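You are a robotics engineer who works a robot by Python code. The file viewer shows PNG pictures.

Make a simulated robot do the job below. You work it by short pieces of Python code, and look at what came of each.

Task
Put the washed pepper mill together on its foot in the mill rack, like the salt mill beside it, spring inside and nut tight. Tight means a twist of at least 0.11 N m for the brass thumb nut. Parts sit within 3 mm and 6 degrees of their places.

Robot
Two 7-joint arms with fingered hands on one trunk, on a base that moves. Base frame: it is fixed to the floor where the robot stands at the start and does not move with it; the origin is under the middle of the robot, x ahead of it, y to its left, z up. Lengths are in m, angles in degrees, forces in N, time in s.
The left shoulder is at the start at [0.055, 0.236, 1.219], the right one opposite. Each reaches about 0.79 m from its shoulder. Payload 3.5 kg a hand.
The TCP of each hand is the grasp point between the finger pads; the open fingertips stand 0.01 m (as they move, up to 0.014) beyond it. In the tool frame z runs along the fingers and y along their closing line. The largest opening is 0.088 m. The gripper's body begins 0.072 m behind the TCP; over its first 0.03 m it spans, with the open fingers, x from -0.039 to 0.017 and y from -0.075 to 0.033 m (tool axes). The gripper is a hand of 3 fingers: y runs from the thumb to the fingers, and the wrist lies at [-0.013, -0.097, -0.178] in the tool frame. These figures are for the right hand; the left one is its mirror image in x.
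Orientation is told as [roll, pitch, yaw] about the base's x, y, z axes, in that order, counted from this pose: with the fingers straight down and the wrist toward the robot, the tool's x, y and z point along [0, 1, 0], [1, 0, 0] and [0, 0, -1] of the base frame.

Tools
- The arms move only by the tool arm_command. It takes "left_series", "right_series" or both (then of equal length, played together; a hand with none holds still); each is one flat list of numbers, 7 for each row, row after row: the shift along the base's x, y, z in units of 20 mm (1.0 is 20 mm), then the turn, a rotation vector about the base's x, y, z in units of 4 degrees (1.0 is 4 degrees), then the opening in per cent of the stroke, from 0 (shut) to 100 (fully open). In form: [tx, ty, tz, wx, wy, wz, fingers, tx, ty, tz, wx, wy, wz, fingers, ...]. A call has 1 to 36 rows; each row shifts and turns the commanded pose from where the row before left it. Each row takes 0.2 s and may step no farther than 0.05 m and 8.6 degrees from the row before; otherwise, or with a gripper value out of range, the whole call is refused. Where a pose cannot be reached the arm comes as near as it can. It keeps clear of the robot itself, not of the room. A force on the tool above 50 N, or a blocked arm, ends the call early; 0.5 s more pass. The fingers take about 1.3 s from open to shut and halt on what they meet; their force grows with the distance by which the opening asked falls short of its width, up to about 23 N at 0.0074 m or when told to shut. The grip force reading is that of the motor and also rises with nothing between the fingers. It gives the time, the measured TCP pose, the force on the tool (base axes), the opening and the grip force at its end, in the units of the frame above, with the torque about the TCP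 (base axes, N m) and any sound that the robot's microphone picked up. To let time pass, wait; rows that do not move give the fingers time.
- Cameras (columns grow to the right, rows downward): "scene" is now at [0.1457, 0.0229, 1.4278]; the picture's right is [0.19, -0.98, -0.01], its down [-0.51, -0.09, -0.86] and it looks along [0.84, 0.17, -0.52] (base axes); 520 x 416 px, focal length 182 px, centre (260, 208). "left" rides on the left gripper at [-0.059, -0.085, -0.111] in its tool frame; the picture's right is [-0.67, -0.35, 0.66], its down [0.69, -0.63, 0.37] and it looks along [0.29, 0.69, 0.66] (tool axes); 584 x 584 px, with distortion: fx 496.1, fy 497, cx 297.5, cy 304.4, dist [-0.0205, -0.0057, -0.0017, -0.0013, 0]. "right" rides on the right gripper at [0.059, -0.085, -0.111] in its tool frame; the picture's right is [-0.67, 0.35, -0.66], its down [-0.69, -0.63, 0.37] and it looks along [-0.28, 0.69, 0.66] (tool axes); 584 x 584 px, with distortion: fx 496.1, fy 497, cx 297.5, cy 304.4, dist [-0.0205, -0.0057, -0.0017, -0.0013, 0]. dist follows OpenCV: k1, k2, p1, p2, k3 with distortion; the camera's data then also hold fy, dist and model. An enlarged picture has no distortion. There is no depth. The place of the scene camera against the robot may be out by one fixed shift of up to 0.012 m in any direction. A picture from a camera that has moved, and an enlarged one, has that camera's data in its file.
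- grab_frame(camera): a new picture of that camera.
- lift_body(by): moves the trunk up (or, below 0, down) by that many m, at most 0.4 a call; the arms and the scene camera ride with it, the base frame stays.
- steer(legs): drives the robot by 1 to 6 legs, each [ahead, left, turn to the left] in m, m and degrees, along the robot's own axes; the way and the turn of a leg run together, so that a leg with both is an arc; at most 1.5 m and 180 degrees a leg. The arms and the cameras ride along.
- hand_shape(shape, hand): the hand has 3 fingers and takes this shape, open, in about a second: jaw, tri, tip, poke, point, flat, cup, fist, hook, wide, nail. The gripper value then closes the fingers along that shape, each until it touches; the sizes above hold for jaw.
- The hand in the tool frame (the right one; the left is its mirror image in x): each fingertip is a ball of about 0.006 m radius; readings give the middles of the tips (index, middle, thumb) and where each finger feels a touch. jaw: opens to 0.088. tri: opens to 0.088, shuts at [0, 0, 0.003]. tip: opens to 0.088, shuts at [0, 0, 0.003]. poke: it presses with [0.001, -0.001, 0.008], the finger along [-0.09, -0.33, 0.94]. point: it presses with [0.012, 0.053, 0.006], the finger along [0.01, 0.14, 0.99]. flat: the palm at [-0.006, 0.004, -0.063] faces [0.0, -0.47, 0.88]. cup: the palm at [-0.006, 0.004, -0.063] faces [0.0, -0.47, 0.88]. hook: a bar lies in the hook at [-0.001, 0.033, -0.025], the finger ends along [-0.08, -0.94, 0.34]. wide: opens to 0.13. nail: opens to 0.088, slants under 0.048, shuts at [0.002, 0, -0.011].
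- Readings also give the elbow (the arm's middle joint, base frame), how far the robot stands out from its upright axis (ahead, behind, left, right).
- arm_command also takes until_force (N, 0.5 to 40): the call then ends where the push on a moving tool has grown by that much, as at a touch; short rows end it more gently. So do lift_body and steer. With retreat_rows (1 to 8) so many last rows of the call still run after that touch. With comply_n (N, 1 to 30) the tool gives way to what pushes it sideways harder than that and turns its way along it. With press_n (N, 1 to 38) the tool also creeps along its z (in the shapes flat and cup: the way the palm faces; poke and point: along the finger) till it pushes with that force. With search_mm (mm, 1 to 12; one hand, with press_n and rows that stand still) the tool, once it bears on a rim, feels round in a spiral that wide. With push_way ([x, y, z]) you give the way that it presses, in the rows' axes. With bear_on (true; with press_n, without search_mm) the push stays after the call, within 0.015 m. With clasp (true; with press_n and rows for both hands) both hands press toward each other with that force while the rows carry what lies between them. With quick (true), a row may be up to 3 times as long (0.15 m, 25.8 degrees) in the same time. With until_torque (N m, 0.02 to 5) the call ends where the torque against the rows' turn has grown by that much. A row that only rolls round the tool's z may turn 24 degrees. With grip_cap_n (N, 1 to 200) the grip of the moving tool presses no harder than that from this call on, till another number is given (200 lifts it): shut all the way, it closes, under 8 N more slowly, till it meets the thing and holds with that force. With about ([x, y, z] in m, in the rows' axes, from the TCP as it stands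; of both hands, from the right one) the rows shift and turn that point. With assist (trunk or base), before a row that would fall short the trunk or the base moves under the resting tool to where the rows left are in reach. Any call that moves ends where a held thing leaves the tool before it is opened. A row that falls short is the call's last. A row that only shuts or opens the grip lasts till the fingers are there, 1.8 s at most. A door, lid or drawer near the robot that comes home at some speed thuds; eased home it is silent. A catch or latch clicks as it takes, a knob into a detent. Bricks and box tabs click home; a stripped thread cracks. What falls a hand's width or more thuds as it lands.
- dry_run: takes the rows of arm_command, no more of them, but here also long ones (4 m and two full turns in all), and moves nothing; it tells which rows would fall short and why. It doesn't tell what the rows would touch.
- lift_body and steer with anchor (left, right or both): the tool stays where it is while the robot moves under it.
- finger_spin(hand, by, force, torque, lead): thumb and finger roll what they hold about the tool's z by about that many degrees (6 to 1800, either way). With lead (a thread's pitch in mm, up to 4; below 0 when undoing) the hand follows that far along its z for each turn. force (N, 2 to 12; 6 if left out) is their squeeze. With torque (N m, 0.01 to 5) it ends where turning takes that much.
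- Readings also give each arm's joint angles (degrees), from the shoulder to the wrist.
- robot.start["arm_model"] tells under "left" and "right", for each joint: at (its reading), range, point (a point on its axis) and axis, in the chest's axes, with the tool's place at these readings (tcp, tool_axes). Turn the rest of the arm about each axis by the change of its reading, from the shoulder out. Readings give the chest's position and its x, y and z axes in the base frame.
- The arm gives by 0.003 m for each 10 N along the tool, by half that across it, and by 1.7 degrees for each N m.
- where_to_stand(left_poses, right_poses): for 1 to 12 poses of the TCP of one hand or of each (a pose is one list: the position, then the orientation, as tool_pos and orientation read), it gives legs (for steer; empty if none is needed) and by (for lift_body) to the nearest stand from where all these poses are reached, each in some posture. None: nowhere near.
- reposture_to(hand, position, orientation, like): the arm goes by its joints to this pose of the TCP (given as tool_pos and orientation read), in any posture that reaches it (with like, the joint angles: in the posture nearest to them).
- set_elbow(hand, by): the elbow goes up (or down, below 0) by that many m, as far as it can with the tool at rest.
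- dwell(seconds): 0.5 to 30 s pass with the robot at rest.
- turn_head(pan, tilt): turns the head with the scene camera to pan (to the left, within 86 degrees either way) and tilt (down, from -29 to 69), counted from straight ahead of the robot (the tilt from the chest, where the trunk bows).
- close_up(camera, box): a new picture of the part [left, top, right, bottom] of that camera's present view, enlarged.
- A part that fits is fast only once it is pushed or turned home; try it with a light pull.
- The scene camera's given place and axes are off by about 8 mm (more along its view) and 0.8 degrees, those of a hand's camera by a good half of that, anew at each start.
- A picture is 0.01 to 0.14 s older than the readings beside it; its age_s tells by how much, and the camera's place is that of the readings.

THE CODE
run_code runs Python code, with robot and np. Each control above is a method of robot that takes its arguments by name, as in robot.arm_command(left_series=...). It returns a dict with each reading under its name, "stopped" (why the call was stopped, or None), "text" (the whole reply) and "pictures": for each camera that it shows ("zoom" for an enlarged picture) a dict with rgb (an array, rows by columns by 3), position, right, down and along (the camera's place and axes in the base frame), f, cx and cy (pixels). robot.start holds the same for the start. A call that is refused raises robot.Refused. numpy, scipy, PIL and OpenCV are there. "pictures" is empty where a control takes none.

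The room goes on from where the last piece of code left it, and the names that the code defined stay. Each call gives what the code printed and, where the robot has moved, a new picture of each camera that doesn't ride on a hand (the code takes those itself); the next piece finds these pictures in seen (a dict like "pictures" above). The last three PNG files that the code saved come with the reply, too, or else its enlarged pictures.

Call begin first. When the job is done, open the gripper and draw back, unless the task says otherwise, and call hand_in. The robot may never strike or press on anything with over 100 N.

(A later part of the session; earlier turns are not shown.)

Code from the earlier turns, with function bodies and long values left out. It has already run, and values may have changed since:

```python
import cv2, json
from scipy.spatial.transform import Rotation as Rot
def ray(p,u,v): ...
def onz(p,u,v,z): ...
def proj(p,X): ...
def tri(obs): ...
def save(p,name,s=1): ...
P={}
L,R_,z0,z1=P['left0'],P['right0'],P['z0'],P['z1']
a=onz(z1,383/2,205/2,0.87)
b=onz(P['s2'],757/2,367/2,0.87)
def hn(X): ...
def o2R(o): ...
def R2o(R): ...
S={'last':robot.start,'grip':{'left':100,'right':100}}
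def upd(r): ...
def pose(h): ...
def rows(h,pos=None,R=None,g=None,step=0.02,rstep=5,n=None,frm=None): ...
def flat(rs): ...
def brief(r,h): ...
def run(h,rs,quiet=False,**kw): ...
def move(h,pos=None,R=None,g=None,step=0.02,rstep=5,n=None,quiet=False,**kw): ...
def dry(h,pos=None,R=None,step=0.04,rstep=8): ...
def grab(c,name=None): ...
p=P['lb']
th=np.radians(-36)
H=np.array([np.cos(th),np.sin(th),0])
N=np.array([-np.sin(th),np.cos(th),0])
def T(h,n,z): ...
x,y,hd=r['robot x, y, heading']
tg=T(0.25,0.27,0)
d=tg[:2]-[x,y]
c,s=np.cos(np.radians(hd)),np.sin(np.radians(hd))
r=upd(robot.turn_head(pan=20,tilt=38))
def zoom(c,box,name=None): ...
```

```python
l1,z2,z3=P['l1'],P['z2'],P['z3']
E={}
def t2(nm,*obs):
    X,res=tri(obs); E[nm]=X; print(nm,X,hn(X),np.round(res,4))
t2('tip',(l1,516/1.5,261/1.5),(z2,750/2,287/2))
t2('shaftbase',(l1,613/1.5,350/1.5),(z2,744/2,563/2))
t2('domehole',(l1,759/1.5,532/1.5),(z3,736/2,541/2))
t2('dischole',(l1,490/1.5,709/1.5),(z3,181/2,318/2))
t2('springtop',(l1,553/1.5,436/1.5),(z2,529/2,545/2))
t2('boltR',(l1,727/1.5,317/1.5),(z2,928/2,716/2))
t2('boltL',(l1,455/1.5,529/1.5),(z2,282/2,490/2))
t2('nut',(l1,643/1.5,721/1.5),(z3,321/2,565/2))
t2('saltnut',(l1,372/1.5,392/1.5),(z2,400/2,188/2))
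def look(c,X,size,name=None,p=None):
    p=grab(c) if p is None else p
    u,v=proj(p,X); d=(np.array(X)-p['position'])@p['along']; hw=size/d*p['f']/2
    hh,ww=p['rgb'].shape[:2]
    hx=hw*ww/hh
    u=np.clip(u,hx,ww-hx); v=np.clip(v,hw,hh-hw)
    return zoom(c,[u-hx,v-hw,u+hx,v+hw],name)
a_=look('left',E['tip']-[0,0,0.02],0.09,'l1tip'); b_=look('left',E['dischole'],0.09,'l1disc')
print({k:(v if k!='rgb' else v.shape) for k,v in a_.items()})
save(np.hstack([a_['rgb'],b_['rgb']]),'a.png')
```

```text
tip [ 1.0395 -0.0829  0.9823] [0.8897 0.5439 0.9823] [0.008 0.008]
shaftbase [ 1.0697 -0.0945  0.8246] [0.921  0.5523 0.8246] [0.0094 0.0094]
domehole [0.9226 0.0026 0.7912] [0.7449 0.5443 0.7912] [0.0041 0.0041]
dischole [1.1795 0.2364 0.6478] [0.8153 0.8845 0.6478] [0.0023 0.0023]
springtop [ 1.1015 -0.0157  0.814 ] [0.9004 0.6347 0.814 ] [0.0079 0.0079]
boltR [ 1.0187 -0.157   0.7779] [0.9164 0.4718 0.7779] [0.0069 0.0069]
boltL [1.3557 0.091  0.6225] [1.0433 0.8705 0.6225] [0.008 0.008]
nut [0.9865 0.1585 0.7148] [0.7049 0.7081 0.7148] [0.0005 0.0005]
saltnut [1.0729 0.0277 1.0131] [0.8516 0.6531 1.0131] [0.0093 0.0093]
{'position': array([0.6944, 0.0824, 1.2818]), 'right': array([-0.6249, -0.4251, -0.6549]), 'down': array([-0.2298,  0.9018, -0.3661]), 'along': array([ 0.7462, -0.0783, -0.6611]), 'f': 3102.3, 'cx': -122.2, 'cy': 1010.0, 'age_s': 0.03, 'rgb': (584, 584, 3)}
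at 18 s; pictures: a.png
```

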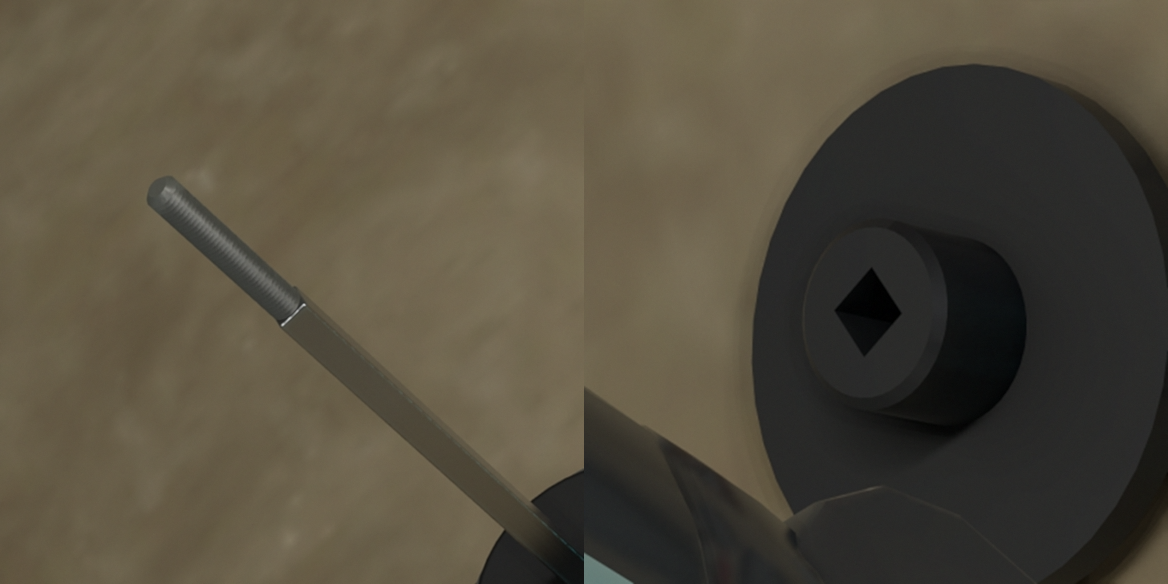

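```python
def upright(p,X,size,px=400,up=(0,0,1)):
    o=np.array(p['position']); al=np.array(X,float)-o; d=np.linalg.norm(al); al/=d
    rt=np.cross(al,up); rt/=np.linalg.norm(rt); dn=np.cross(al,rt); f=px*d/size; c=(px-1)/2
    uu,vv=np.meshgrid(np.arange(px),np.arange(px))
    D=al[None,None]+((uu-c)/f)[...,None]*rt+((vv-c)/f)[...,None]*dn
    z=D@np.array(p['along']); x=D@np.array(p['right'])/z; y=D@np.array(p['down'])/z
    if 'dist' in p:
        k1,k2,p1,p2,k3=p['dist']; r2=x*x+y*y; ff=1+k1*r2+k2*r2*r2
        x,y=x*ff+2*p1*x*y+p2*(r2+2*x*x), y*ff+p1*(r2+2*y*y)+2*p2*x*y
    im=cv2.remap(p['rgb'],(p['f']*x+p['cx']).astype('f4'),(p.get('fy',p['f'])*y+p['cy']).astype('f4'),cv2.INTER_CUBIC)
    return dict(rgb=im,position=o,right=rt,down=dn,along=al,f=f,cx=c,cy=c)
def RT(roll=0,pitch=0,yaw=0): return o2R([roll,pitch,yaw-36])
for nm,(u,v,z) in dict(tip=(516,261,1.03),shaftbase=(613,350,.91),domehole=(759,532,.905),dischole=(490,709,.885),boltR=(727,317,.872),boltL=(455,529,.872),nut=(643,721,.88),springtop=(553,436,.925)).items():
    E[nm]=onz(l1,u/1.5,v/1.5,z); print(nm,hn(E[nm]))
print(hn(pose('left')[0]))
dry('left',T(0.70,0.42,1.13),RT(0,0,10))
dry('left',T(0.80,0.42,1.13),RT(0,0,50))
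dry('left',T(0.70,0.62,1.13),RT(0,0,-40))
```

```text
tip [0.8404 0.5361 1.03  ]
shaftbase [0.8551 0.539  0.91  ]
domehole [0.6944 0.527  0.905 ]
dischole [0.7016 0.7325 0.885 ]
boltR [0.8483 0.4719 0.872 ]
boltL [0.8491 0.7219 0.872 ]
nut [0.6488 0.6404 0.88  ]
springtop [0.8164 0.5978 0.925 ]
[0.5881 0.5457 1.1714]
every row is in reach
left fingertips at the last pose, as now bent (base frame): [[0.855, -0.098, 1.129], [0.862, -0.086, 1.128], [0.768, -0.05, 1.13]]
every row is in reach
left fingertips at the last pose, as now bent (base frame): [[0.942, -0.123, 1.129], [0.94, -0.11, 1.128], [0.845, -0.143, 1.13]]
every row is in reach
left fingertips at the last pose, as now bent (base frame): [[0.938, 0.041, 1.129], [0.952, 0.044, 1.128], [0.919, 0.139, 1.13]]
at 18 s; pictures: scene
```

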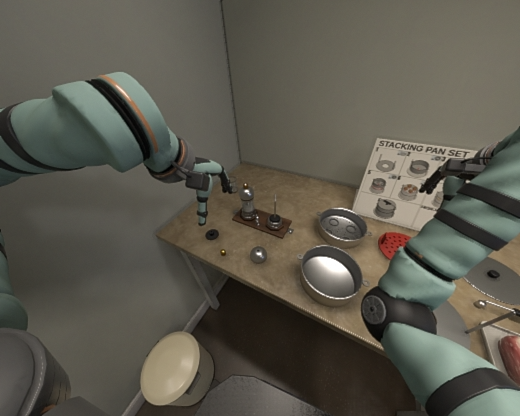

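```python
V={}
feats=['tip','domehole','dischole','boltR','boltL']
def survey(nm,c='left',feats=feats,size=0.11):
    robot.dwell(seconds=0.5); upd(robot.dwell(seconds=0.5))
    p=grab(c); V[nm]=dict(full=p,pose=pose(c),cam=c,z={},tips=S['last'][c+'_fingertips'])
    for f in feats:
        u,v=proj(p,E[f])
        if 5<u<579 and 5<v<579: V[nm]['z'][f]=look(c,E[f],size,p=p)
    print(nm,list(V[nm]['z']),'elbow',hn(np.array(S['last'][c+'_elbow'])))
survey('v0')
move('left',T(0.70,0.42,1.13),RT(0,0,10)); survey('v1')
move('left',T(0.80,0.42,1.13),RT(0,0,50)); survey('v2')
move('left',T(0.72,0.55,1.15),RT(0,25,0)); survey('v3')
move('left',T(0.70,0.66,1.13),RT(0,10,-35)); survey('v4')
save(np.vstack([np.hstack([V['v1']['full']['rgb'],V['v2']['full']['rgb']]),np.hstack([V['v3']['full']['rgb'],V['v4']['full']['rgb']])]),'a.png')
```

```text
v0 ['tip', 'domehole', 'dischole', 'boltR', 'boltL'] elbow [0.36   0.796  1.2985]
left t 21.6 pos [0.811, -0.0719, 1.1314] ori [-0.2, 0.1, -25.6] F [-0.1, 0.3, -0.1] T [0.0, 0.03, -0.04] gap 0.0878 gf 0.0 stopped None
   > left joints allow a turn about the tool's z of: [130.0, -80.0]
v1 ['tip', 'domehole', 'boltR', 'boltL'] elbow [0.5211 0.6887 1.2674]
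left t 24.8 pos [0.8956, -0.1315, 1.1307] ori [0.2, -0.1, 13.5] F [0.5, -0.2, -0.2] T [0.01, 0.01, -0.01] gap 0.0878 gf 0.0 stopped None
   > left joints allow a turn about the tool's z of: [170.0, -40.0]
v2 ['tip', 'dischole', 'boltR', 'boltL'] elbow [0.564  0.5878 1.2962]
left t 28.6 pos [0.9073, 0.0234, 1.1485] ori [0.0, 25.2, -35.8] F [0.6, 0.1, 0.1] T [0.0, 0.04, -0.01] gap 0.0878 gf 0.0 stopped None
   > left joints allow a turn about the tool's z of: [70.0, -80.0]
v3 ['tip', 'domehole', 'dischole', 'boltR', 'boltL'] elbow [0.492  0.7241 1.2541]
left t 31.7 pos [0.9532, 0.1211, 1.1298] ori [-0.1, 9.8, -71.2] F [0.2, 0.5, -0.4] T [0.0, 0.01, -0.02] gap 0.0878 gf 0.0 stopped None
   > left joints allow a turn about the tool's z of: [50.0, -150.0]
v4 ['tip', 'domehole', 'dischole', 'boltR', 'boltL'] elbow [0.415  0.7816 1.1855]
at 33 s; pictures: scene, a.png
```

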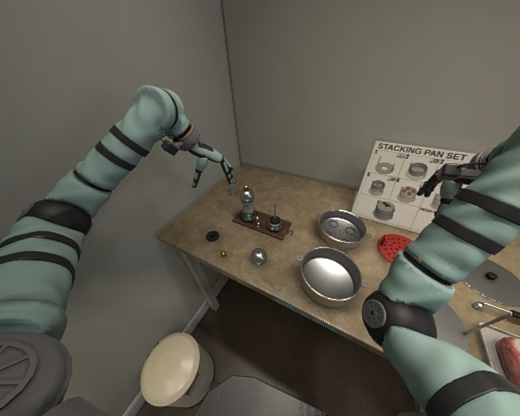

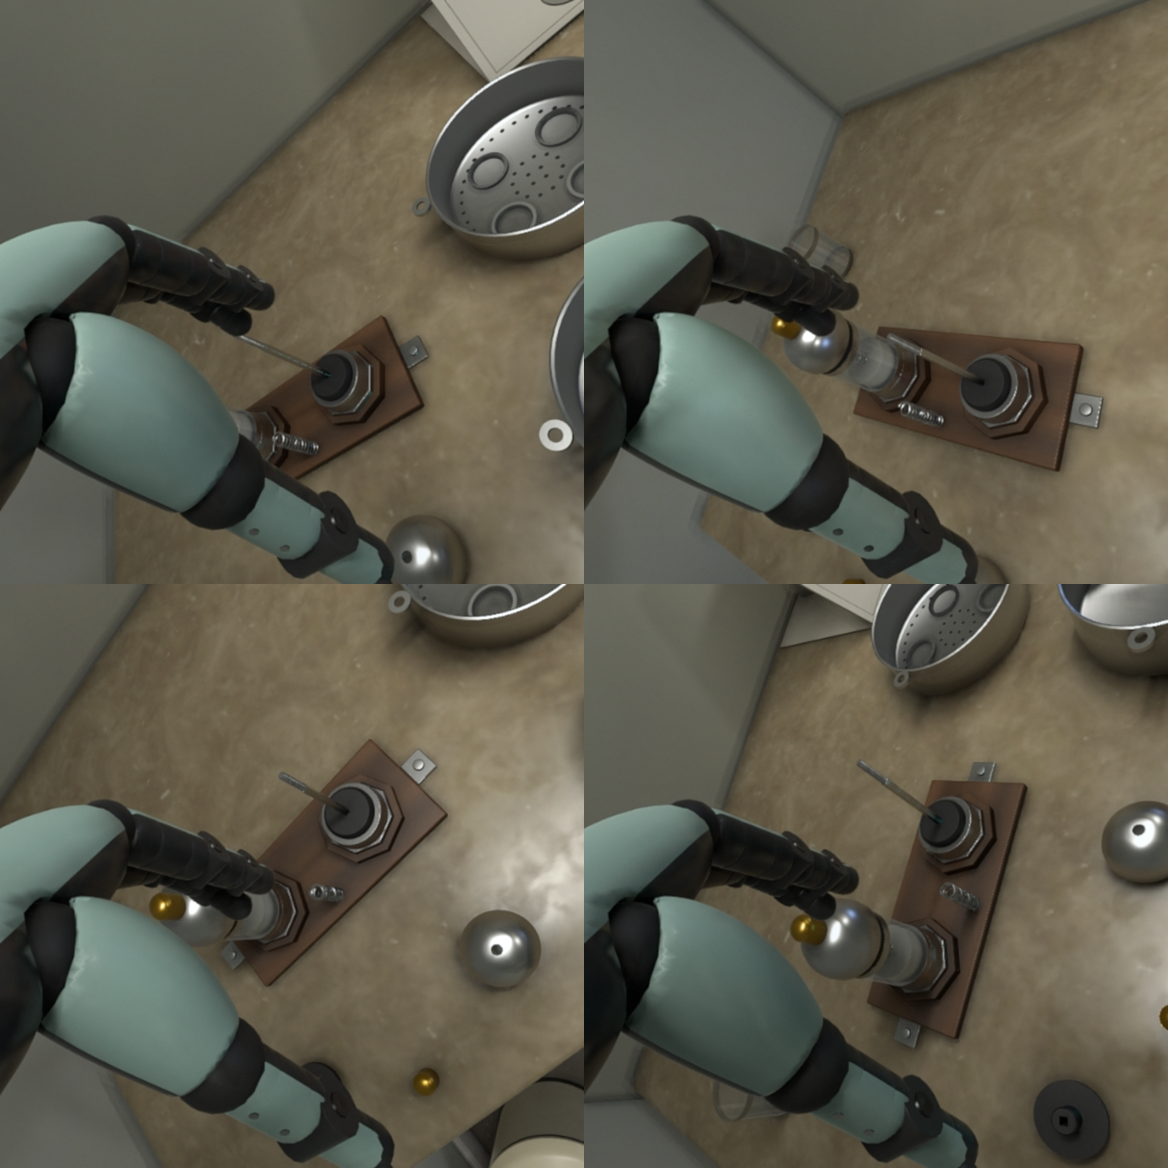

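```python
rough=dict(
 tip=dict(v0=(516/1.5,261/1.5),v2=(891-584,340),v3=(283,776-584),v4=(861-584,764-584)),
 domehole=dict(v0=(759/1.5,532/1.5),v1=(407,557),v3=(496,950-584),v4=(1138-584,829-584)),
 dischole=dict(v0=(490/1.5,709/1.5),v4=(1063-584,1121-584)),
 boltR=dict(v0=(727/1.5,317/1.5),v1=(414,351),v2=(1086-584,409),v3=(419,765-584),v4=(981-584,771-584)),
 boltL=dict(v0=(455/1.5,529/1.5),v3=(234,957-584),v4=(908-584,1032-584)),
 springtop=dict(v0=(553/1.5,436/1.5),v1=(279,440),v2=(905-584,409),v3=(317,892-584),v4=(947-584,891-584)),
 nut=dict(v0=(643/1.5,721/1.5),v3=(427,1081-584)),
 saltnut=dict(v0=(372/1.5,392/1.5),v3=(167,906-584),v4=(808-584,929-584),v2=(786-584,325)),
 rackFR=dict(v0=(747/1.5,377/1.5),v1=(421,404),v2=(1057-584,468),v3=(446,815-584),v4=(1025-584,785-584)),
 rackBR=dict(v0=(674/1.5,286/1.5),v1=(382,317),v2=(1080-584,345),v3=(370,740-584),v4=(931-584,780-584)),
 ring=dict(v0=(728/1.5,126/1.5),v1=(421,206),v3=(399,601-584),v4=(901-584,679-584)),
)
for f,o in rough.items(): t2(f,*[(V[k]['full'],*uv) for k,uv in o.items()])
```

```text
tip [ 1.003  -0.064   1.0241] [0.8491 0.5378 1.0241] [0.0008 0.0035 0.0019 0.0025]
domehole [0.8743 0.0167 0.9031] [0.6975 0.5274 0.9031] [0.0021 0.0017 0.0013 0.003 ]
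dischole [0.9983 0.1781 0.8861] [0.7029 0.7309 0.8861] [0.0021 0.0021]
boltR [ 0.9654 -0.1182  0.8713] [0.8505 0.4718 0.8713] [0.0014 0.0008 0.0024 0.0015 0.003 ]
boltL [1.1085 0.0834 0.8752] [0.8478 0.719  0.8752] [0.0017 0.0004 0.0014]
springtop [1.0105 0.0034 0.9267] [0.8155 0.5967 0.9267] [0.0008 0.001  0.0031 0.0016 0.0031]
nut [0.909  0.1383 0.864 ] [0.6541 0.6462 0.864 ] [0.0007 0.0007]
saltnut [1.0721 0.0302 1.0254] [0.8496 0.6546 1.0254] [0.0008 0.0014 0.0017 0.002 ]
rackFR [ 0.9348 -0.0798  0.8718] [0.8032 0.4849 0.8718] [0.0021 0.0003 0.0024 0.0015 0.0031]
rackBR [ 1.0119 -0.1358  0.8757] [0.8985 0.4849 0.8757] [0.0014 0.0016 0.003  0.0011 0.0045]
ring [ 0.9963 -0.2353  0.9139] [0.9444 0.3953 0.9139] [0.0016 0.0011 0.0003 0.0024]
at 33 s; pictures: none, as the robot has not moved
```

```python
from scipy.optimize import least_squares
CAL={'left':np.zeros(6),'right':np.zeros(6)}
NOM={}
def camR(p): return np.column_stack([p['right'],p['down'],p['along']])
def corr(p,x):
    # x: translation (camera axes, m), rotation vector (camera axes, rad)
    q=dict(p); C=camR(p); q['position']=np.array(p['position'])+C@x[:3]; C2=C@Rot.from_rotvec(x[3:]).as_matrix()
    q['right'],q['down'],q['along']=C2.T; return q
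def ba(obs,x0=np.zeros(6),sig=0.0005,posesig=None):
    names=list(obs); X0=np.array([tri(obs[f])[0] for f in names])
    rays={f:[(np.array(p['position']),camR(p),camR(p).T@ray(p,u,v)[1]) for p,u,v in obs[f]] for f in names}
    def res(z):
        x=z[:6]; X=z[6:].reshape(-1,3); out=[x[:3]/0.004,x[3:]/np.radians(0.4)]; dR=Rot.from_rotvec(x[3:]).as_matrix()
        for f,Xf in zip(names,X):
            for o,C,d in rays[f]:
                q=dR.T@(C.T@(Xf-o)-x[:3]); out.append((q[:2]-d[:2]/d[2]*q[2])/sig)
        return np.concatenate(out)
    s=least_squares(res,np.r_[x0,X0.ravel()],loss='soft_l1',f_scale=2)
    cov=np.linalg.inv(s.jac.T@s.jac); sd=np.sqrt(np.diag(cov))
    print('t mm',s.x[:3]*1e3,'+-',sd[:3]*1e3,'rot deg',np.degrees(s.x[3:6]),'+-',np.degrees(sd[3:6]),'rms mm',np.sqrt(np.mean(s.fun[6:]**2))*sig*1e3)
    return s.x[:6],dict(zip(names,s.x[6:].reshape(-1,3))),sd
obs={f:[(V[k]['full'],*uv) for k,uv in o.items()] for f,o in rough.items()}
x,Xs,sd=ba(obs)
for f in Xs: print(f,hn(Xs[f]),np.round(tri([(corr(p,x),u,v) for p,u,v in obs[f]])[1],4))
CAL['left']=x; E.update(Xs)
def cross(q,X=None,col=(0,255,0)):
    im=q['rgb'].copy(); u,v=(q['cx'],q['cy']) if X is None else proj(q,X); u,v=int(round(u)),int(round(v))
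    for dx,dy in [(1,0),(-1,0),(0,1),(0,-1)]: cv2.line(im,(u+3*dx,v+3*dy),(u+10*dx,v+10*dy),col,1)
    return im
rowsim=[]
for f in feats:
    rowsim.append(np.hstack([cross(upright(corr(V[k]['z'][f],x),E[f],0.02,200)) if f in V[k]['z'] else np.zeros((200,200,3),'u1') for k in ['v0','v1','v2','v3','v4']]))
save(np.vstack(rowsim),'a.png')
```

```text
t mm [ 5.2701 -2.76    0.6402] +- [0.8994 1.0849 0.9105] rot deg [-0.1469  0.1042 -0.1492] +- [0.1551 0.1234 0.1001] rms mm 0.476951770130598
tip [0.8504 0.5334 1.0188] [0.0003 0.0006 0.0005 0.0006]
domehole [0.6963 0.5222 0.8989] [0.0006 0.0003 0.0007 0.0007]
dischole [0.7006 0.7262 0.8822] [0. 0.]
boltR [0.8516 0.4671 0.8654] [0.0006 0.0004 0.001  0.0003 0.0004]
boltL [0.8463 0.7151 0.8699] [0.0004 0.0004 0.0003]
springtop [0.8164 0.5929 0.9205] [0.0004 0.0006 0.0001 0.0007 0.0006]
nut [0.6523 0.6387 0.8655] [0.0004 0.0004]
saltnut [0.8511 0.6515 1.0192] [0.0006 0.0003 0.0005 0.0007]
rackFR [0.804  0.4801 0.8657] [0.0011 0.0006 0.0011 0.0009 0.0011]
rackBR [0.9    0.4804 0.8693] [0.0005 0.0012 0.0005 0.0007 0.0019]
ring [0.944  0.3904 0.9097] [0.0005 0.0001 0.0001 0.0005]
at 33 s; pictures: a.png
```

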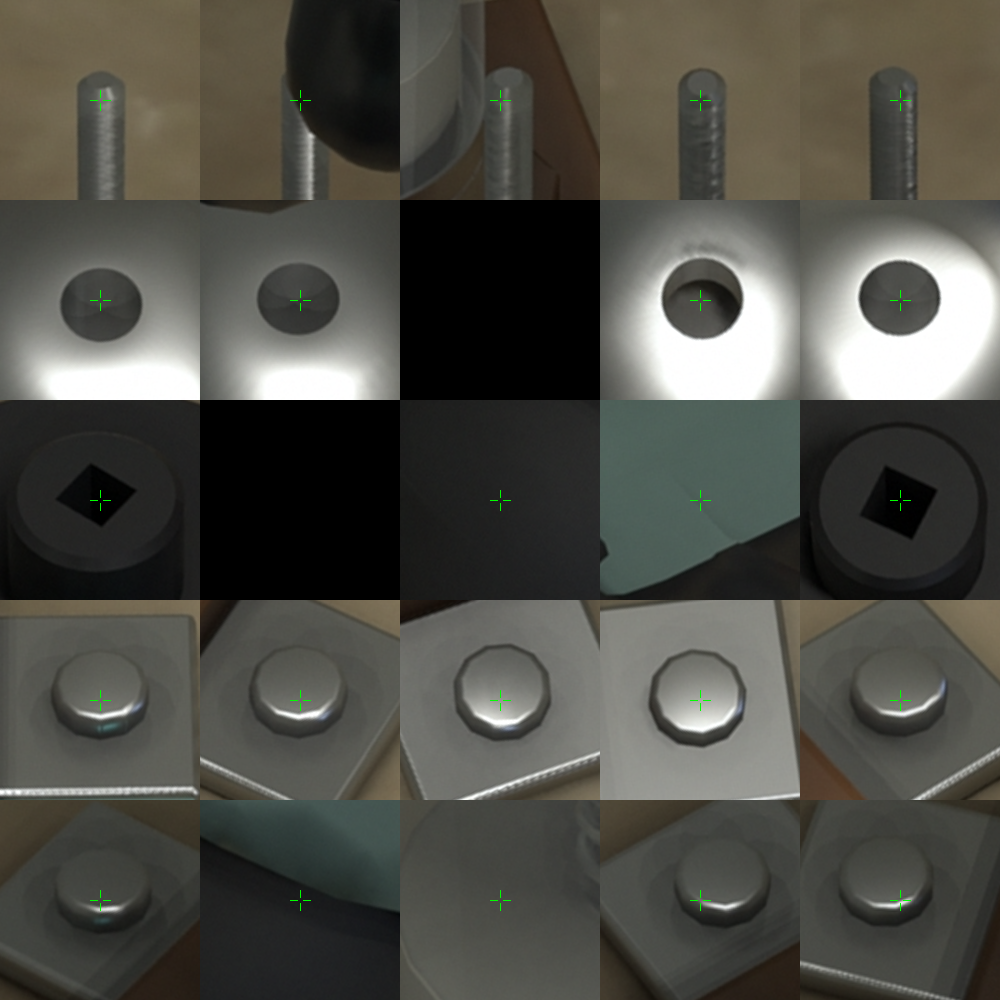

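```python
fine=dict(tip=dict(v0=(101,80),v2=(108,79),v3=(101,81),v4=(93,78)),
 domehole=dict(v0=(101,105),v1=(98,99),v3=(102,98),v4=(99,98)),
 dischole=dict(v0=(96,95),v4=(99,103)),
 boltR=dict(v0=(100,83),v1=(98,83),v2=(102,87),v3=(97,92),v4=(98,82)),
 boltL=dict(v0=(103,78),v3=(122,75),v4=(85,74)))
OBS={}
def back(raw,q,u,v,x):
    o,d=ray(q,u,v); uu,vv=proj(corr(raw,x),o+d); return (raw,uu,vv)
for f,o in fine.items():
    OBS[f]=[back(V[k]['z'][f],upright(corr(V[k]['z'][f],x),E[f],0.02,200),*uv,x) for k,uv in o.items()]
x,Xs,sd=ba(OBS,sig=0.0002)
for f in Xs: print(f,hn(Xs[f]),np.round(tri([(corr(p,x),u,v) for p,u,v in OBS[f]])[1],4))
CAL['left']=x; E.update(Xs)
def circ3(im,q,C,r,axis=(0,0,1),col=(0,255,0),n=48):
    a=np.array(axis,float); a/=np.linalg.norm(a); e=np.cross(a,[0.3,0.8,0.1]); e/=np.linalg.norm(e); g=np.cross(a,e)
    for t in np.linspace(0,2*np.pi,n,endpoint=False):
        u,v=proj(q,np.array(C)+r*(np.cos(t)*e+np.sin(t)*g))
        if abs(u)<5000 and abs(v)<5000: cv2.circle(im,(int(round(u)),int(round(v))),0,col,-1)
def tipsw(h):
    p,R=pose(h); return [p+R@np.array(t) for t in S['last'][h+'_fingertips']]
r=upd(robot.hand_shape(shape='tip',hand='left')); print(r['left_fingertips'])
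run('left',[[0]*6+[25]]*3); print(S['last']['left_fingertips'])
p=look('left',pose('left')[0],0.07)
ims=[]
for xx in (np.zeros(6),x):
    q=corr(p,xx); im=p['rgb'].copy()
    for t in tipsw('left'): circ3(im,q,t,0.006,t-q['position'],n=100)
    ims.append(im)
save(np.hstack(ims),'a.png'); save(grab('left'),'b.png')
```

```text
t mm [ 5.9308 -2.6031  0.7764] +- [0.6346 0.6266 0.6328] rot deg [-0.1537  0.0365 -0.2018] +- [0.0951 0.0907 0.072 ] rms mm 0.16339991093253253
tip [0.8513 0.5337 1.0204] [0.0002 0.0002 0.0002 0.0002]
domehole [0.6964 0.5221 0.8982] [0.0004 0.0002 0.0003 0.0003]
dischole [0.6996 0.7254 0.8839] [0. 0.]
boltR [0.8518 0.4673 0.8676] [0.0001 0.0001 0.0002 0.0004 0.0002]
boltL [0.8504 0.7179 0.8673] [0.0003 0.0002 0.0003]
[[0.0001, 0.0473, 0.0027], [0.0072, -0.0038, -0.0371], [0.0001, -0.05, 0.0021]]
left t 35.6 pos [0.9532, 0.1212, 1.1298] ori [-0.1, 9.7, -71.1] F [-0.1, -0.8, -0.8] T [0.0, 0.0, 0.02] gap 0.0204 gf 0.1 stopped None
   > left joints allow a turn about the tool's z of: [50.0, -150.0]
[[-0.0007, 0.0164, 0.0024], [0.0071, -0.0034, -0.039], [0.0012, -0.018, 0.0028]]
at 36 s; pictures: scene, a.png, b.png
```

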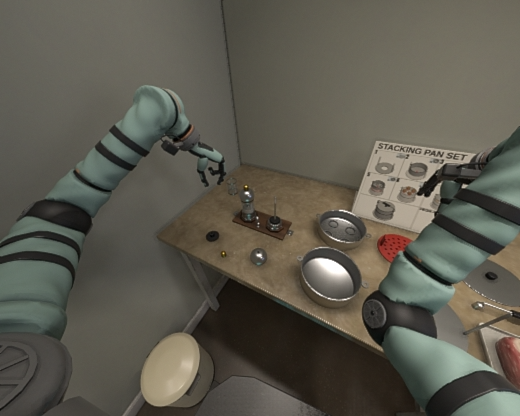

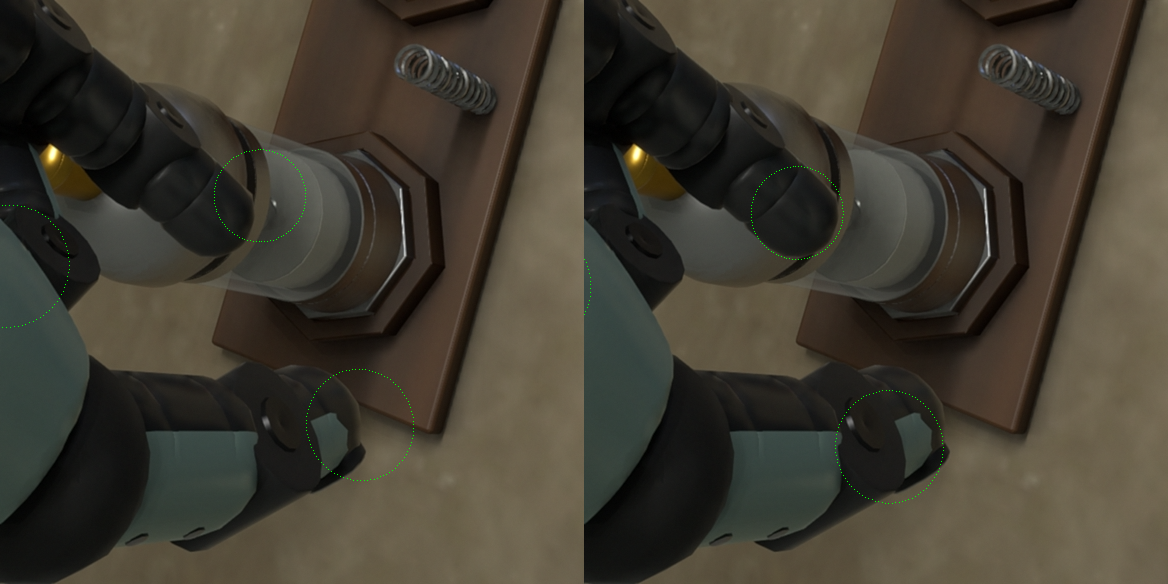

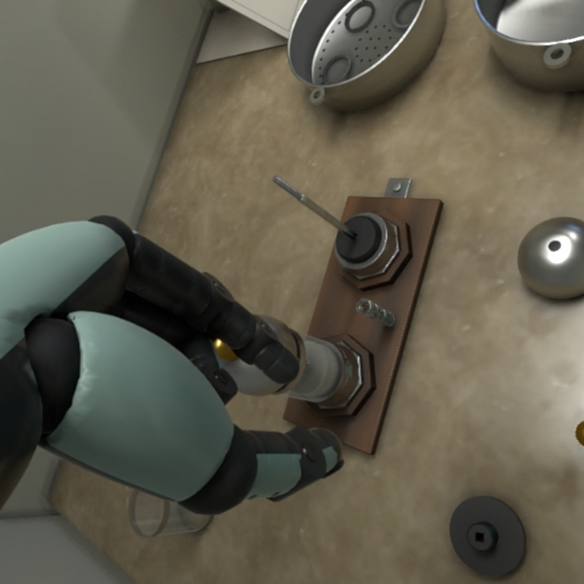

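```python
def drypath(h,way):
    frm=pose(h); rs=[]; ends=[]
    for pos,R in way:
        rs+=rows(h,pos,R,None,0.1,20,frm=frm); frm=(np.array(pos),R); ends.append(len(rs))
    r=robot.dry_run(**{h+'_series':flat(rs)}); print(ends,r['text'].split('fingertips at the last')[0]); return r
Rw=[(T(0.70,0.40,1.12),RT(0,10,35)),(T(0.76,0.33,1.12),RT(0,0,60)),(T(0.86,0.35,1.09),RT(0,-15,95)),(T(0.73,0.38,1.05),RT(0,-35,60))]
drypath('right',Rw)
print(hn(np.array(S['last']['right_elbow'])))
```

```text
[3, 5, 7, 10] right hand would fall short: row 1, 2, 3, 4, 5, 6 (row 1: the arm would meet the robot's body; short by 0.074 m and 8.0 degrees; another posture of the arm reaches the last pose; with assist the robot looks for a place from which the rows are in reach)
right 
[0.5596 0.2009 1.0887]
at 36 s; pictures: scene
```

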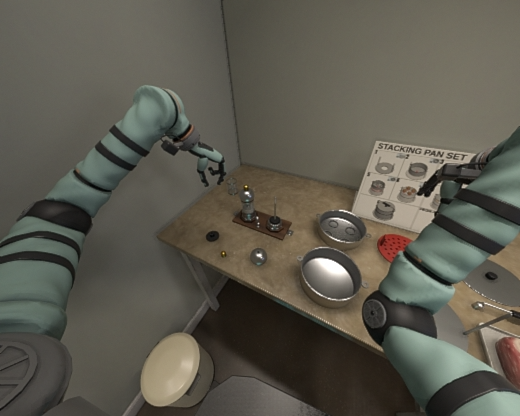

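```python
AM=robot.start['arm_model']
def fk(h,q,r=None):
    r=r or S['last']; m=AM[h]; Rc=np.array(r['chest axes']).T; pc=np.array(r['chest position'])
    Rm=np.eye(3); t=np.zeros(3); pts=[]
    for i in range(7):
        P_=np.array(m['point'][i]); pts.append(Rm@P_+t)
        a=np.array(m['axis'][i]); Ri=Rot.from_rotvec(a/np.linalg.norm(a)*np.radians(q[i]-m['at'][i])).as_matrix()
        t=t+Rm@(P_-Ri@P_); Rm=Rm@Ri
    return pc+Rc@(Rm@np.array(m['tcp'])+t), Rc@Rm@np.array(m['tool_axes']).T, np.array([pc+Rc@p for p in pts])
for h in ('left','right'):
    q=S['last'][h+'_joint angles']; p,R,pts=fk(h,q); print(q,p-pose(h)[0],Rot.from_matrix(R@pose(h)[1].T).as_rotvec(degrees=True),pts[3]-S['last'][h+'_elbow'])
def ik(h,pos,R,q0,w=0.002):
    lo,hi=np.array(AM[h]['range']).T
    def f(q):
        p,Rr,_=fk(h,q); return np.r_[(p-pos)*1000,Rot.from_matrix(Rr@R.T).as_rotvec(degrees=True)*3,(q-q0)*w]
    s=least_squares(f,np.clip(q0,lo+4,hi-4),bounds=(lo+3,hi-3)); return s.x,np.linalg.norm(s.fun[:6])
for pos,R in Rw:
    q,e=ik('right',pos,R,np.array([70,40,-30,90,90,-110,80.])); print(np.round(q),round(e,2),'elbow',hn(fk('right',q)[2][3]),'wrist',hn(fk('right',q)[2][5]))
```

```text
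[55.0, 67.1, -17.9, 95.4, 125.3, -115.4, 29.1] [-0.0026 -0.0001  0.004 ] [ 0.1263 -0.1082  0.0189] [-0.001  -0.0008 -0.0035]
[68.3, -15.5, 31.4, 107.6, 40.2, -161.5, 49.8] [-0.0041 -0.0004  0.002 ] [-0.0379 -0.0619 -0.0559] [ 0.0019 -0.0025 -0.0007]
[  85.   21.  -48.   93.  102. -121.   93.] 0.0 elbow [0.6387 0.0887 1.1993] wrist [0.6545 0.3526 1.312 ]
[  70.   28.  -31.   96.   97. -109.   46.] 0.0 elbow [0.6283 0.0202 1.1381] wrist [0.7226 0.2397 1.2979]
[  78.   13.   -9.   41.  107. -105.  -28.] 0.0 elbow [0.6305 0.1016 1.1611] wrist [0.8848 0.212  1.2367]
[ 45.  31. -40. 114.  50. -54.  34.] 0.0 elbow [ 0.5608 -0.0336  1.0306] wrist [0.6503 0.2165 1.1401]
at 36 s; pictures: none, as the robot has not moved
```

```python
tp,tR=T(0.76,0.20,1.16),RT(0,0,35)
q,e=ik('right',tp,tR,np.array([70,40,-30,90,90,-110,60.])); print(q,e)
r=upd(robot.reposture_to(hand='right',position=list(map(float,tp)),orientation=list(map(float,R2o(tR))),like=list(map(float,q)))); brief(r,'right'); print(r['right_joint angles'],hn(np.array(r['right_elbow'])))
drypath('right',Rw)
```

```text
[  68.4368   52.2825  -29.5784  111.4847  105.4104 -113.5331   71.4921] 4.85644158984811e-05
right t 37.9 pos [0.7333, -0.2841, 1.1588] ori [-0.3, 0.0, -0.9] F [-0.3, 0.9, 0.1] T [0.02, 0.01, 0.0] gap 0.0875 gf 0.2 stopped None
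[68.7, 52.4, -29.2, 111.8, 105.9, -114.2, 71.8] [ 0.6047 -0.0933  1.1844]
[3, 5, 7, 10] every row is in reach
right
at 38 s; pictures: scene
```

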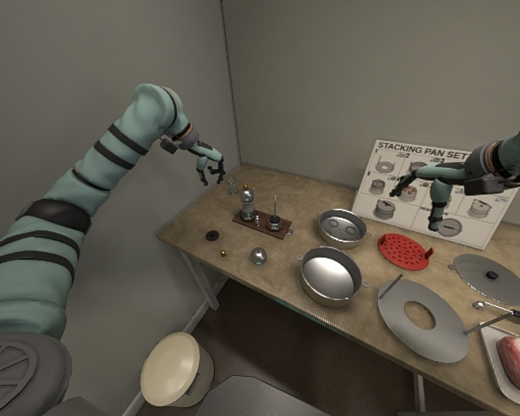

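```python
r=upd(robot.hand_shape(shape='fist',hand='right')); print(r['right_fingertips'])
for i,(pos,R) in enumerate(Rw):
    move('right',pos,R); survey('r%d'%i,'right',size=0.08)
save(np.vstack([np.hstack([V['r0']['full']['rgb'],V['r1']['full']['rgb']]),np.hstack([V['r2']['full']['rgb'],V['r3']['full']['rgb']])]),'a.png')
rowsim=[]
for f in feats:
    rowsim.append(np.hstack([cross(upright(V[k]['z'][f],E[f],0.04,240)) if f in V[k]['z'] else np.zeros((240,240,3),'u1') for k in ['r0','r1','r2','r3']]))
save(np.vstack(rowsim),'b.png')
```

```text
[[0.0055, -0.005, -0.0444], [-0.0078, -0.0066, -0.0446], [0.0187, 0.0177, -0.0159]]
right t 42.8 pos [0.8023, -0.0882, 1.1219] ori [-0.3, 9.9, -1.0] F [0.3, 0.4, -0.5] T [-0.01, 0.01, 0.0] gap 0.0805 gf 0.1 stopped None
   > right joints allow a turn about the tool's z of: [80.0, -110.0]
r0 ['tip', 'domehole', 'boltR', 'boltL'] elbow [0.6422 0.0803 1.2169]
right t 45.5 pos [0.8087, -0.1791, 1.1197] ori [0.0, 0.3, 23.9] F [0.0, 0.2, 0.0] T [0.0, 0.02, -0.02] gap 0.0805 gf 0.1 stopped None
   > right joints allow a turn about the tool's z of: [130.0, -90.0]
r1 ['tip', 'domehole', 'dischole', 'boltR', 'boltL'] elbow [0.6328 0.0123 1.1484]
right t 48.5 pos [0.9015, -0.222, 1.0893] ori [0.1, -15.4, 59.2] F [0.0, 0.3, -0.7] T [0.04, -0.02, -0.02] gap 0.0805 gf 0.1 stopped None
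   > right joints allow a turn about the tool's z of: [160.0, -10.0]
r2 ['tip', 'dischole', 'boltR', 'boltL'] elbow [0.6348 0.0847 1.1586]
right t 51.7 pos [0.8129, -0.1213, 1.0493] ori [0.0, -35.2, 24.0] F [1.0, -0.7, 0.8] T [-0.02, -0.01, -0.01] gap 0.0805 gf 0.0 stopped None
   > right joints allow a turn about the tool's z of: [40.0, -260.0]
r3 ['tip', 'boltR', 'boltL'] elbow [0.5067 0.0349 0.9654]
at 53 s; pictures: scene, a.png, b.png
```

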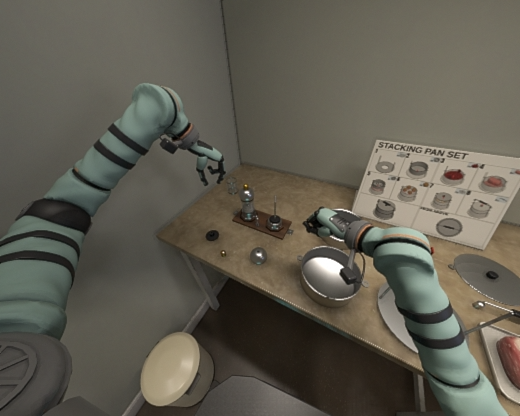

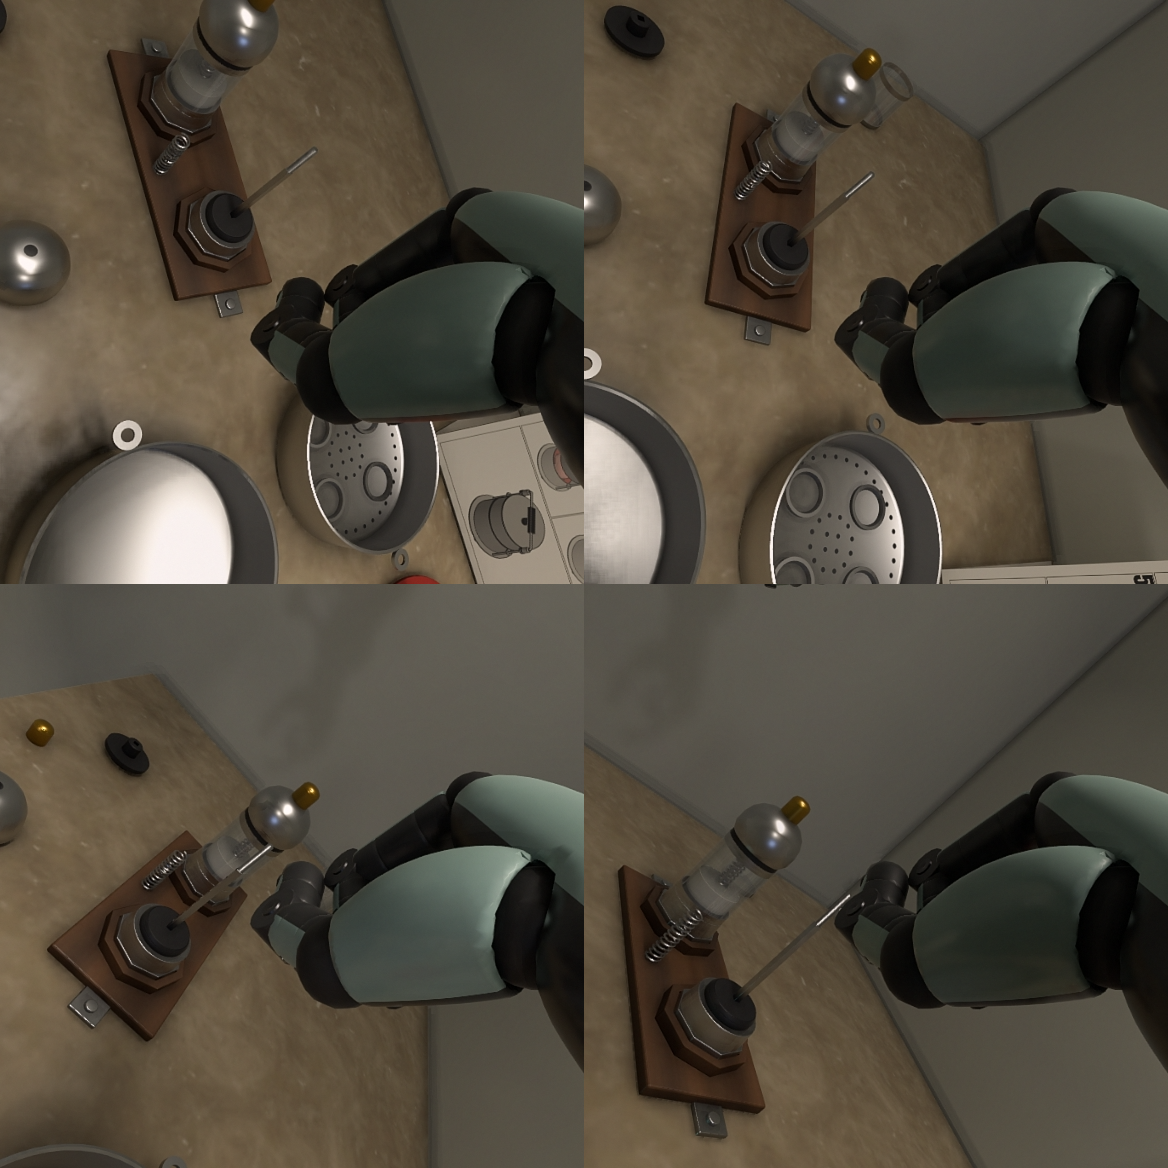

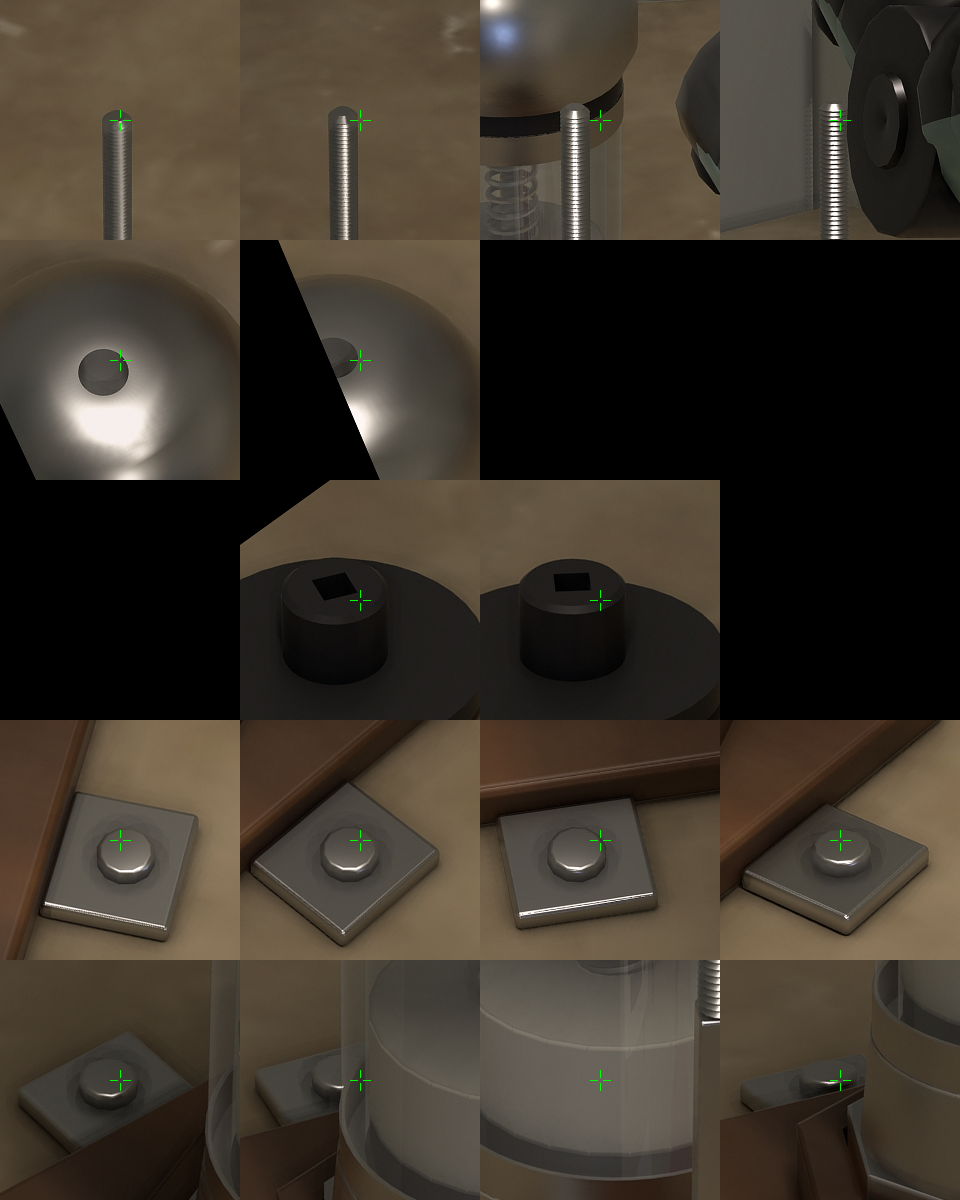

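```python
fineR=dict(tip=dict(r0=(117,116),r1=(102,111),r2=(95,106),r3=(114,104)),domehole=dict(r0=(103.5,132)),dischole=dict(r1=(94.5,106),r2=(92,102)),
 boltR=dict(r0=(125,132),r1=(109,130),r2=(97,128),r3=(123,128)),boltL=dict(r0=(108,118)))
OB2={f:[('left',)+o for o in OBS[f]] for f in OBS}
for f,o in fineR.items():
    OB2[f]+=[('right',)+back(V[k]['z'][f],upright(V[k]['z'][f],E[f],0.04,240),*uv,np.zeros(6)) for k,uv in o.items()]
def ba2(obs,sig=0.0002):
    names=list(obs); X0=np.array([tri([o[1:] for o in obs[f]])[0] for f in names])
    rays={f:[(c,np.array(p['position']),camR(p),camR(p).T@ray(p,u,v)[1]) for c,p,u,v in obs[f]] for f in names}
    def res(z):
        xs={'left':z[:6],'right':z[6:12]}; X=z[12:].reshape(-1,3); out=[]
        for x in xs.values(): out+=[x[:3]/0.004,x[3:]/np.radians(0.4)]
        dR={c:Rot.from_rotvec(x[3:]).as_matrix() for c,x in xs.items()}
        for f,Xf in zip(names,X):
            for c,o,C,d in rays[f]:
                q=dR[c].T@(C.T@(Xf-o)-xs[c][:3]); out.append((q[:2]-d[:2]/d[2]*q[2])/sig)
        return np.concatenate(out)
    s=least_squares(res,np.r_[np.zeros(12),X0.ravel()],loss='soft_l1',f_scale=2)
    sd=np.sqrt(np.diag(np.linalg.inv(s.jac.T@s.jac)))
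    for i in (0,6): print('t mm',s.x[i:i+3]*1e3,'+-',sd[i:i+3]*1e3,'rot',np.degrees(s.x[i+3:i+6]))
    print('rms',np.sqrt(np.mean(s.fun[12:]**2))*sig*1e3)
    return {'left':s.x[:6],'right':s.x[6:12]},dict(zip(names,s.x[12:].reshape(-1,3)))
c2,Xs=ba2(OB2)
for f in Xs: print(f,hn(Xs[f]),np.round(tri([(corr(p,c2[c]),u,v) for c,p,u,v in OB2[f]])[1],4))
CAL.update(c2); E.update(Xs)
def cl(c,X,size,px=584,up=(0,0,1),margin=1.35):
    p=corr(look(c,X,size*margin),CAL[c]); return upright(p,X,size,px,up)
def ruler(q,X,z0,z1,im=None,dz=0.005,off=0.0):
    im=q['rgb'].copy() if im is None else im
    for z in np.arange(np.ceil(z0/dz)*dz,z1,dz):
        u,v=proj(q,np.array([X[0],X[1],z])+off*q['right']); u,v=int(round(u)),int(round(v)); big=abs(z*100-round(z*100))<1e-6
        cv2.line(im,(u-(6 if big else 3),v),(u+(6 if big else 3),v),(0,255,0),1)
        if big: cv2.putText(im,'%.2f'%z,(u+8,v+4),0,0.35,(0,255,0),1)
    return im
E['salt']=T(0.8505,0.6515,0.95)
qa=cl('right',E['salt'],0.18,800); qb=cl('right',np.r_[E['tip'][:2],0.95],0.18,800)
save(ruler(qa,E['salt'],0.86,1.04,off=0.032),'a.png'); save(ruler(qb,E['tip'],0.86,1.04,off=0.0),'b.png')
```

```text
t mm [ 7.5155 -2.8577 -3.4425] +- [0.689  0.6625 0.6795] rot [-0.1178 -0.1597  0.0477]
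t mm [-0.7376  5.0103  2.4043] +- [0.8272 1.1029 0.7642] rot [0.4386 0.1811 0.2556]
rms 0.5813617664423258
tip [0.8504 0.5318 1.0219] [0.0004 0.0009 0.0003 0.0009 0.0013 0.0008 0.0011 0.0005]
domehole [0.6946 0.5213 0.8977] [0.0003 0.0012 0.0005 0.0003 0.0015]
dischole [0.6974 0.7248 0.8877] [0.0009 0.0008 0.0004 0.0006]
boltR [0.8508 0.4658 0.8677] [0.0001 0.0009 0.0008 0.0003 0.0006 0.0015 0.0004 0.0012 0.0008]
boltL [0.8517 0.7191 0.8664] [0.0005 0.0002 0.0008 0.0001]
at 53 s; pictures: a.png, b.png
```

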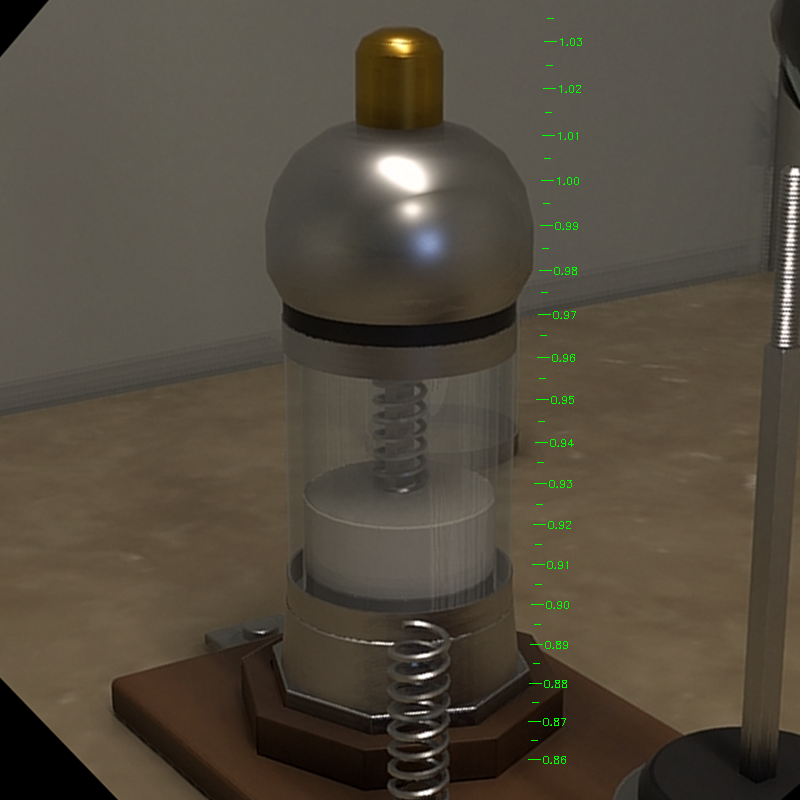

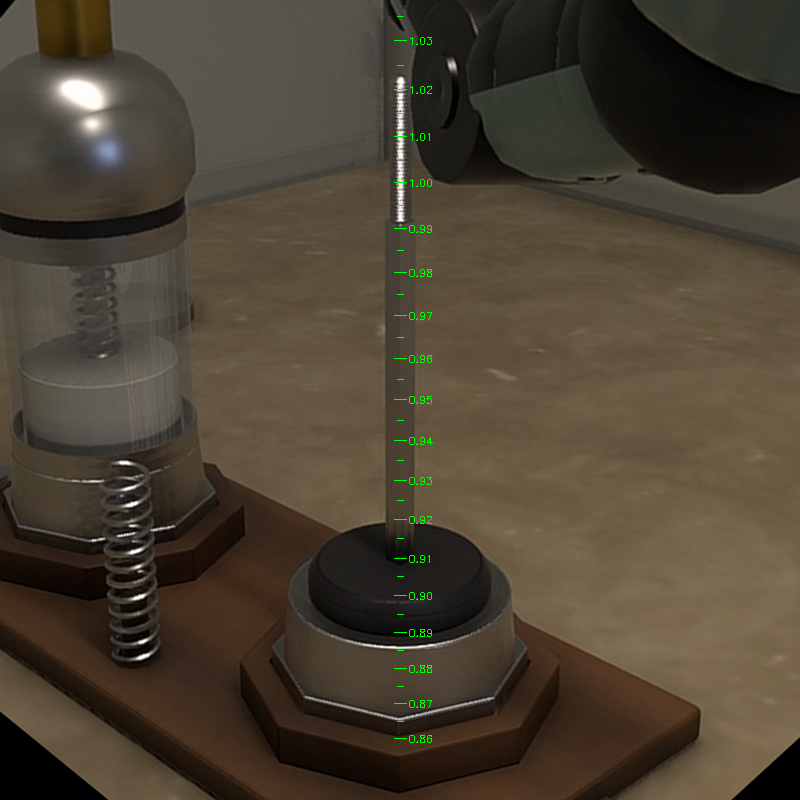

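```python
xL,XL,_=ba(OBS,sig=0.0002); CAL['left']=xL; E.update(XL)
OFF={'left':np.zeros(3),'right':np.zeros(3)}
def cc(p,c):
    q=corr(p,CAL[c]); q['position']=q['position']+OFF[c]; return q
def fitR():
    names=list(OB2)
    def res(z):
        out=[z[:3]/0.004,z[3:6]/np.radians(0.4),z[6:9]/0.004]; X=z[9:].reshape(-1,3)
        for f,Xf in zip(names,X):
            for c,p,u,v in OB2[f]:
                q=corr(p,xL if c=='left' else z[:6])
                if c=='right': q['position']=q['position']+z[6:9]
                out.append((proj(q,Xf)-[u,v])/q['f']*np.linalg.norm(Xf-q['position'])/0.0002)
        return np.concatenate(out)
    s=least_squares(res,np.r_[np.zeros(9),np.array([E[f] for f in names]).ravel()],loss='soft_l1',f_scale=2,x_scale=0.001)
    print(s.x[:3]*1e3,np.degrees(s.x[3:6]),s.x[6:9]*1e3,'rms',np.sqrt(np.mean(s.fun[9:]**2))*0.2)
    return s.x[:6],s.x[6:9],dict(zip(names,s.x[9:].reshape(-1,3)))
CAL['right'],OFF['right'],Xs=fitR()
for f in Xs: print(f,hn(Xs[f]),np.round(tri([(cc(p,c),u,v) for c,p,u,v in OB2[f]])[1],4))
E.update(Xs)
def cl(c,X,size,px=584,up=(0,0,1),margin=1.35):
    return upright(cc(look(c,X,size*margin),c),X,size,px,up)
E['spring']=T(0.8164,0.5929,0.90)
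qs=[cl('right',E['spring'],0.07),cl('left',E['spring'],0.07)]
X=np.r_[E['tip'][:2],0.991]
qt=[cl('right',X,0.03),cl('left',X,0.03)]
save(np.hstack([ruler(q,E['spring'],0.865,0.93,off=0.01) for q in qs]),'a.png'); save(np.hstack([cross(q) for q in qt]),'b.png')
```

```text
t mm [ 5.9308 -2.6031  0.7764] +- [0.6346 0.6266 0.6328] rot deg [-0.1537  0.0365 -0.2018] +- [0.0951 0.0907 0.072 ] rms mm 0.16339991093253253
[-1.3869  1.9488  3.4013] [ 0.1621 -0.0666 -0.014 ] [ 4.7468 -0.7116 -1.4735] rms 0.22031864952819508
tip [0.8512 0.5337 1.0206] [0.0002 0.0002 0.0001 0.0002 0.0002 0.0005 0.     0.0003]
domehole [0.6963 0.5221 0.8983] [0.0004 0.0002 0.0002 0.0002 0.0001]
dischole [0.6996 0.7253 0.8844] [0.0003 0.     0.0002 0.0001]
boltR [0.8518 0.4672 0.8675] [0.0001 0.0001 0.0003 0.0003 0.0002 0.0005 0.0004 0.0003 0.0007]
boltL [0.8505 0.718  0.8672] [0.0003 0.0001 0.0003 0.0001]
at 53 s; pictures: a.png, b.png
```

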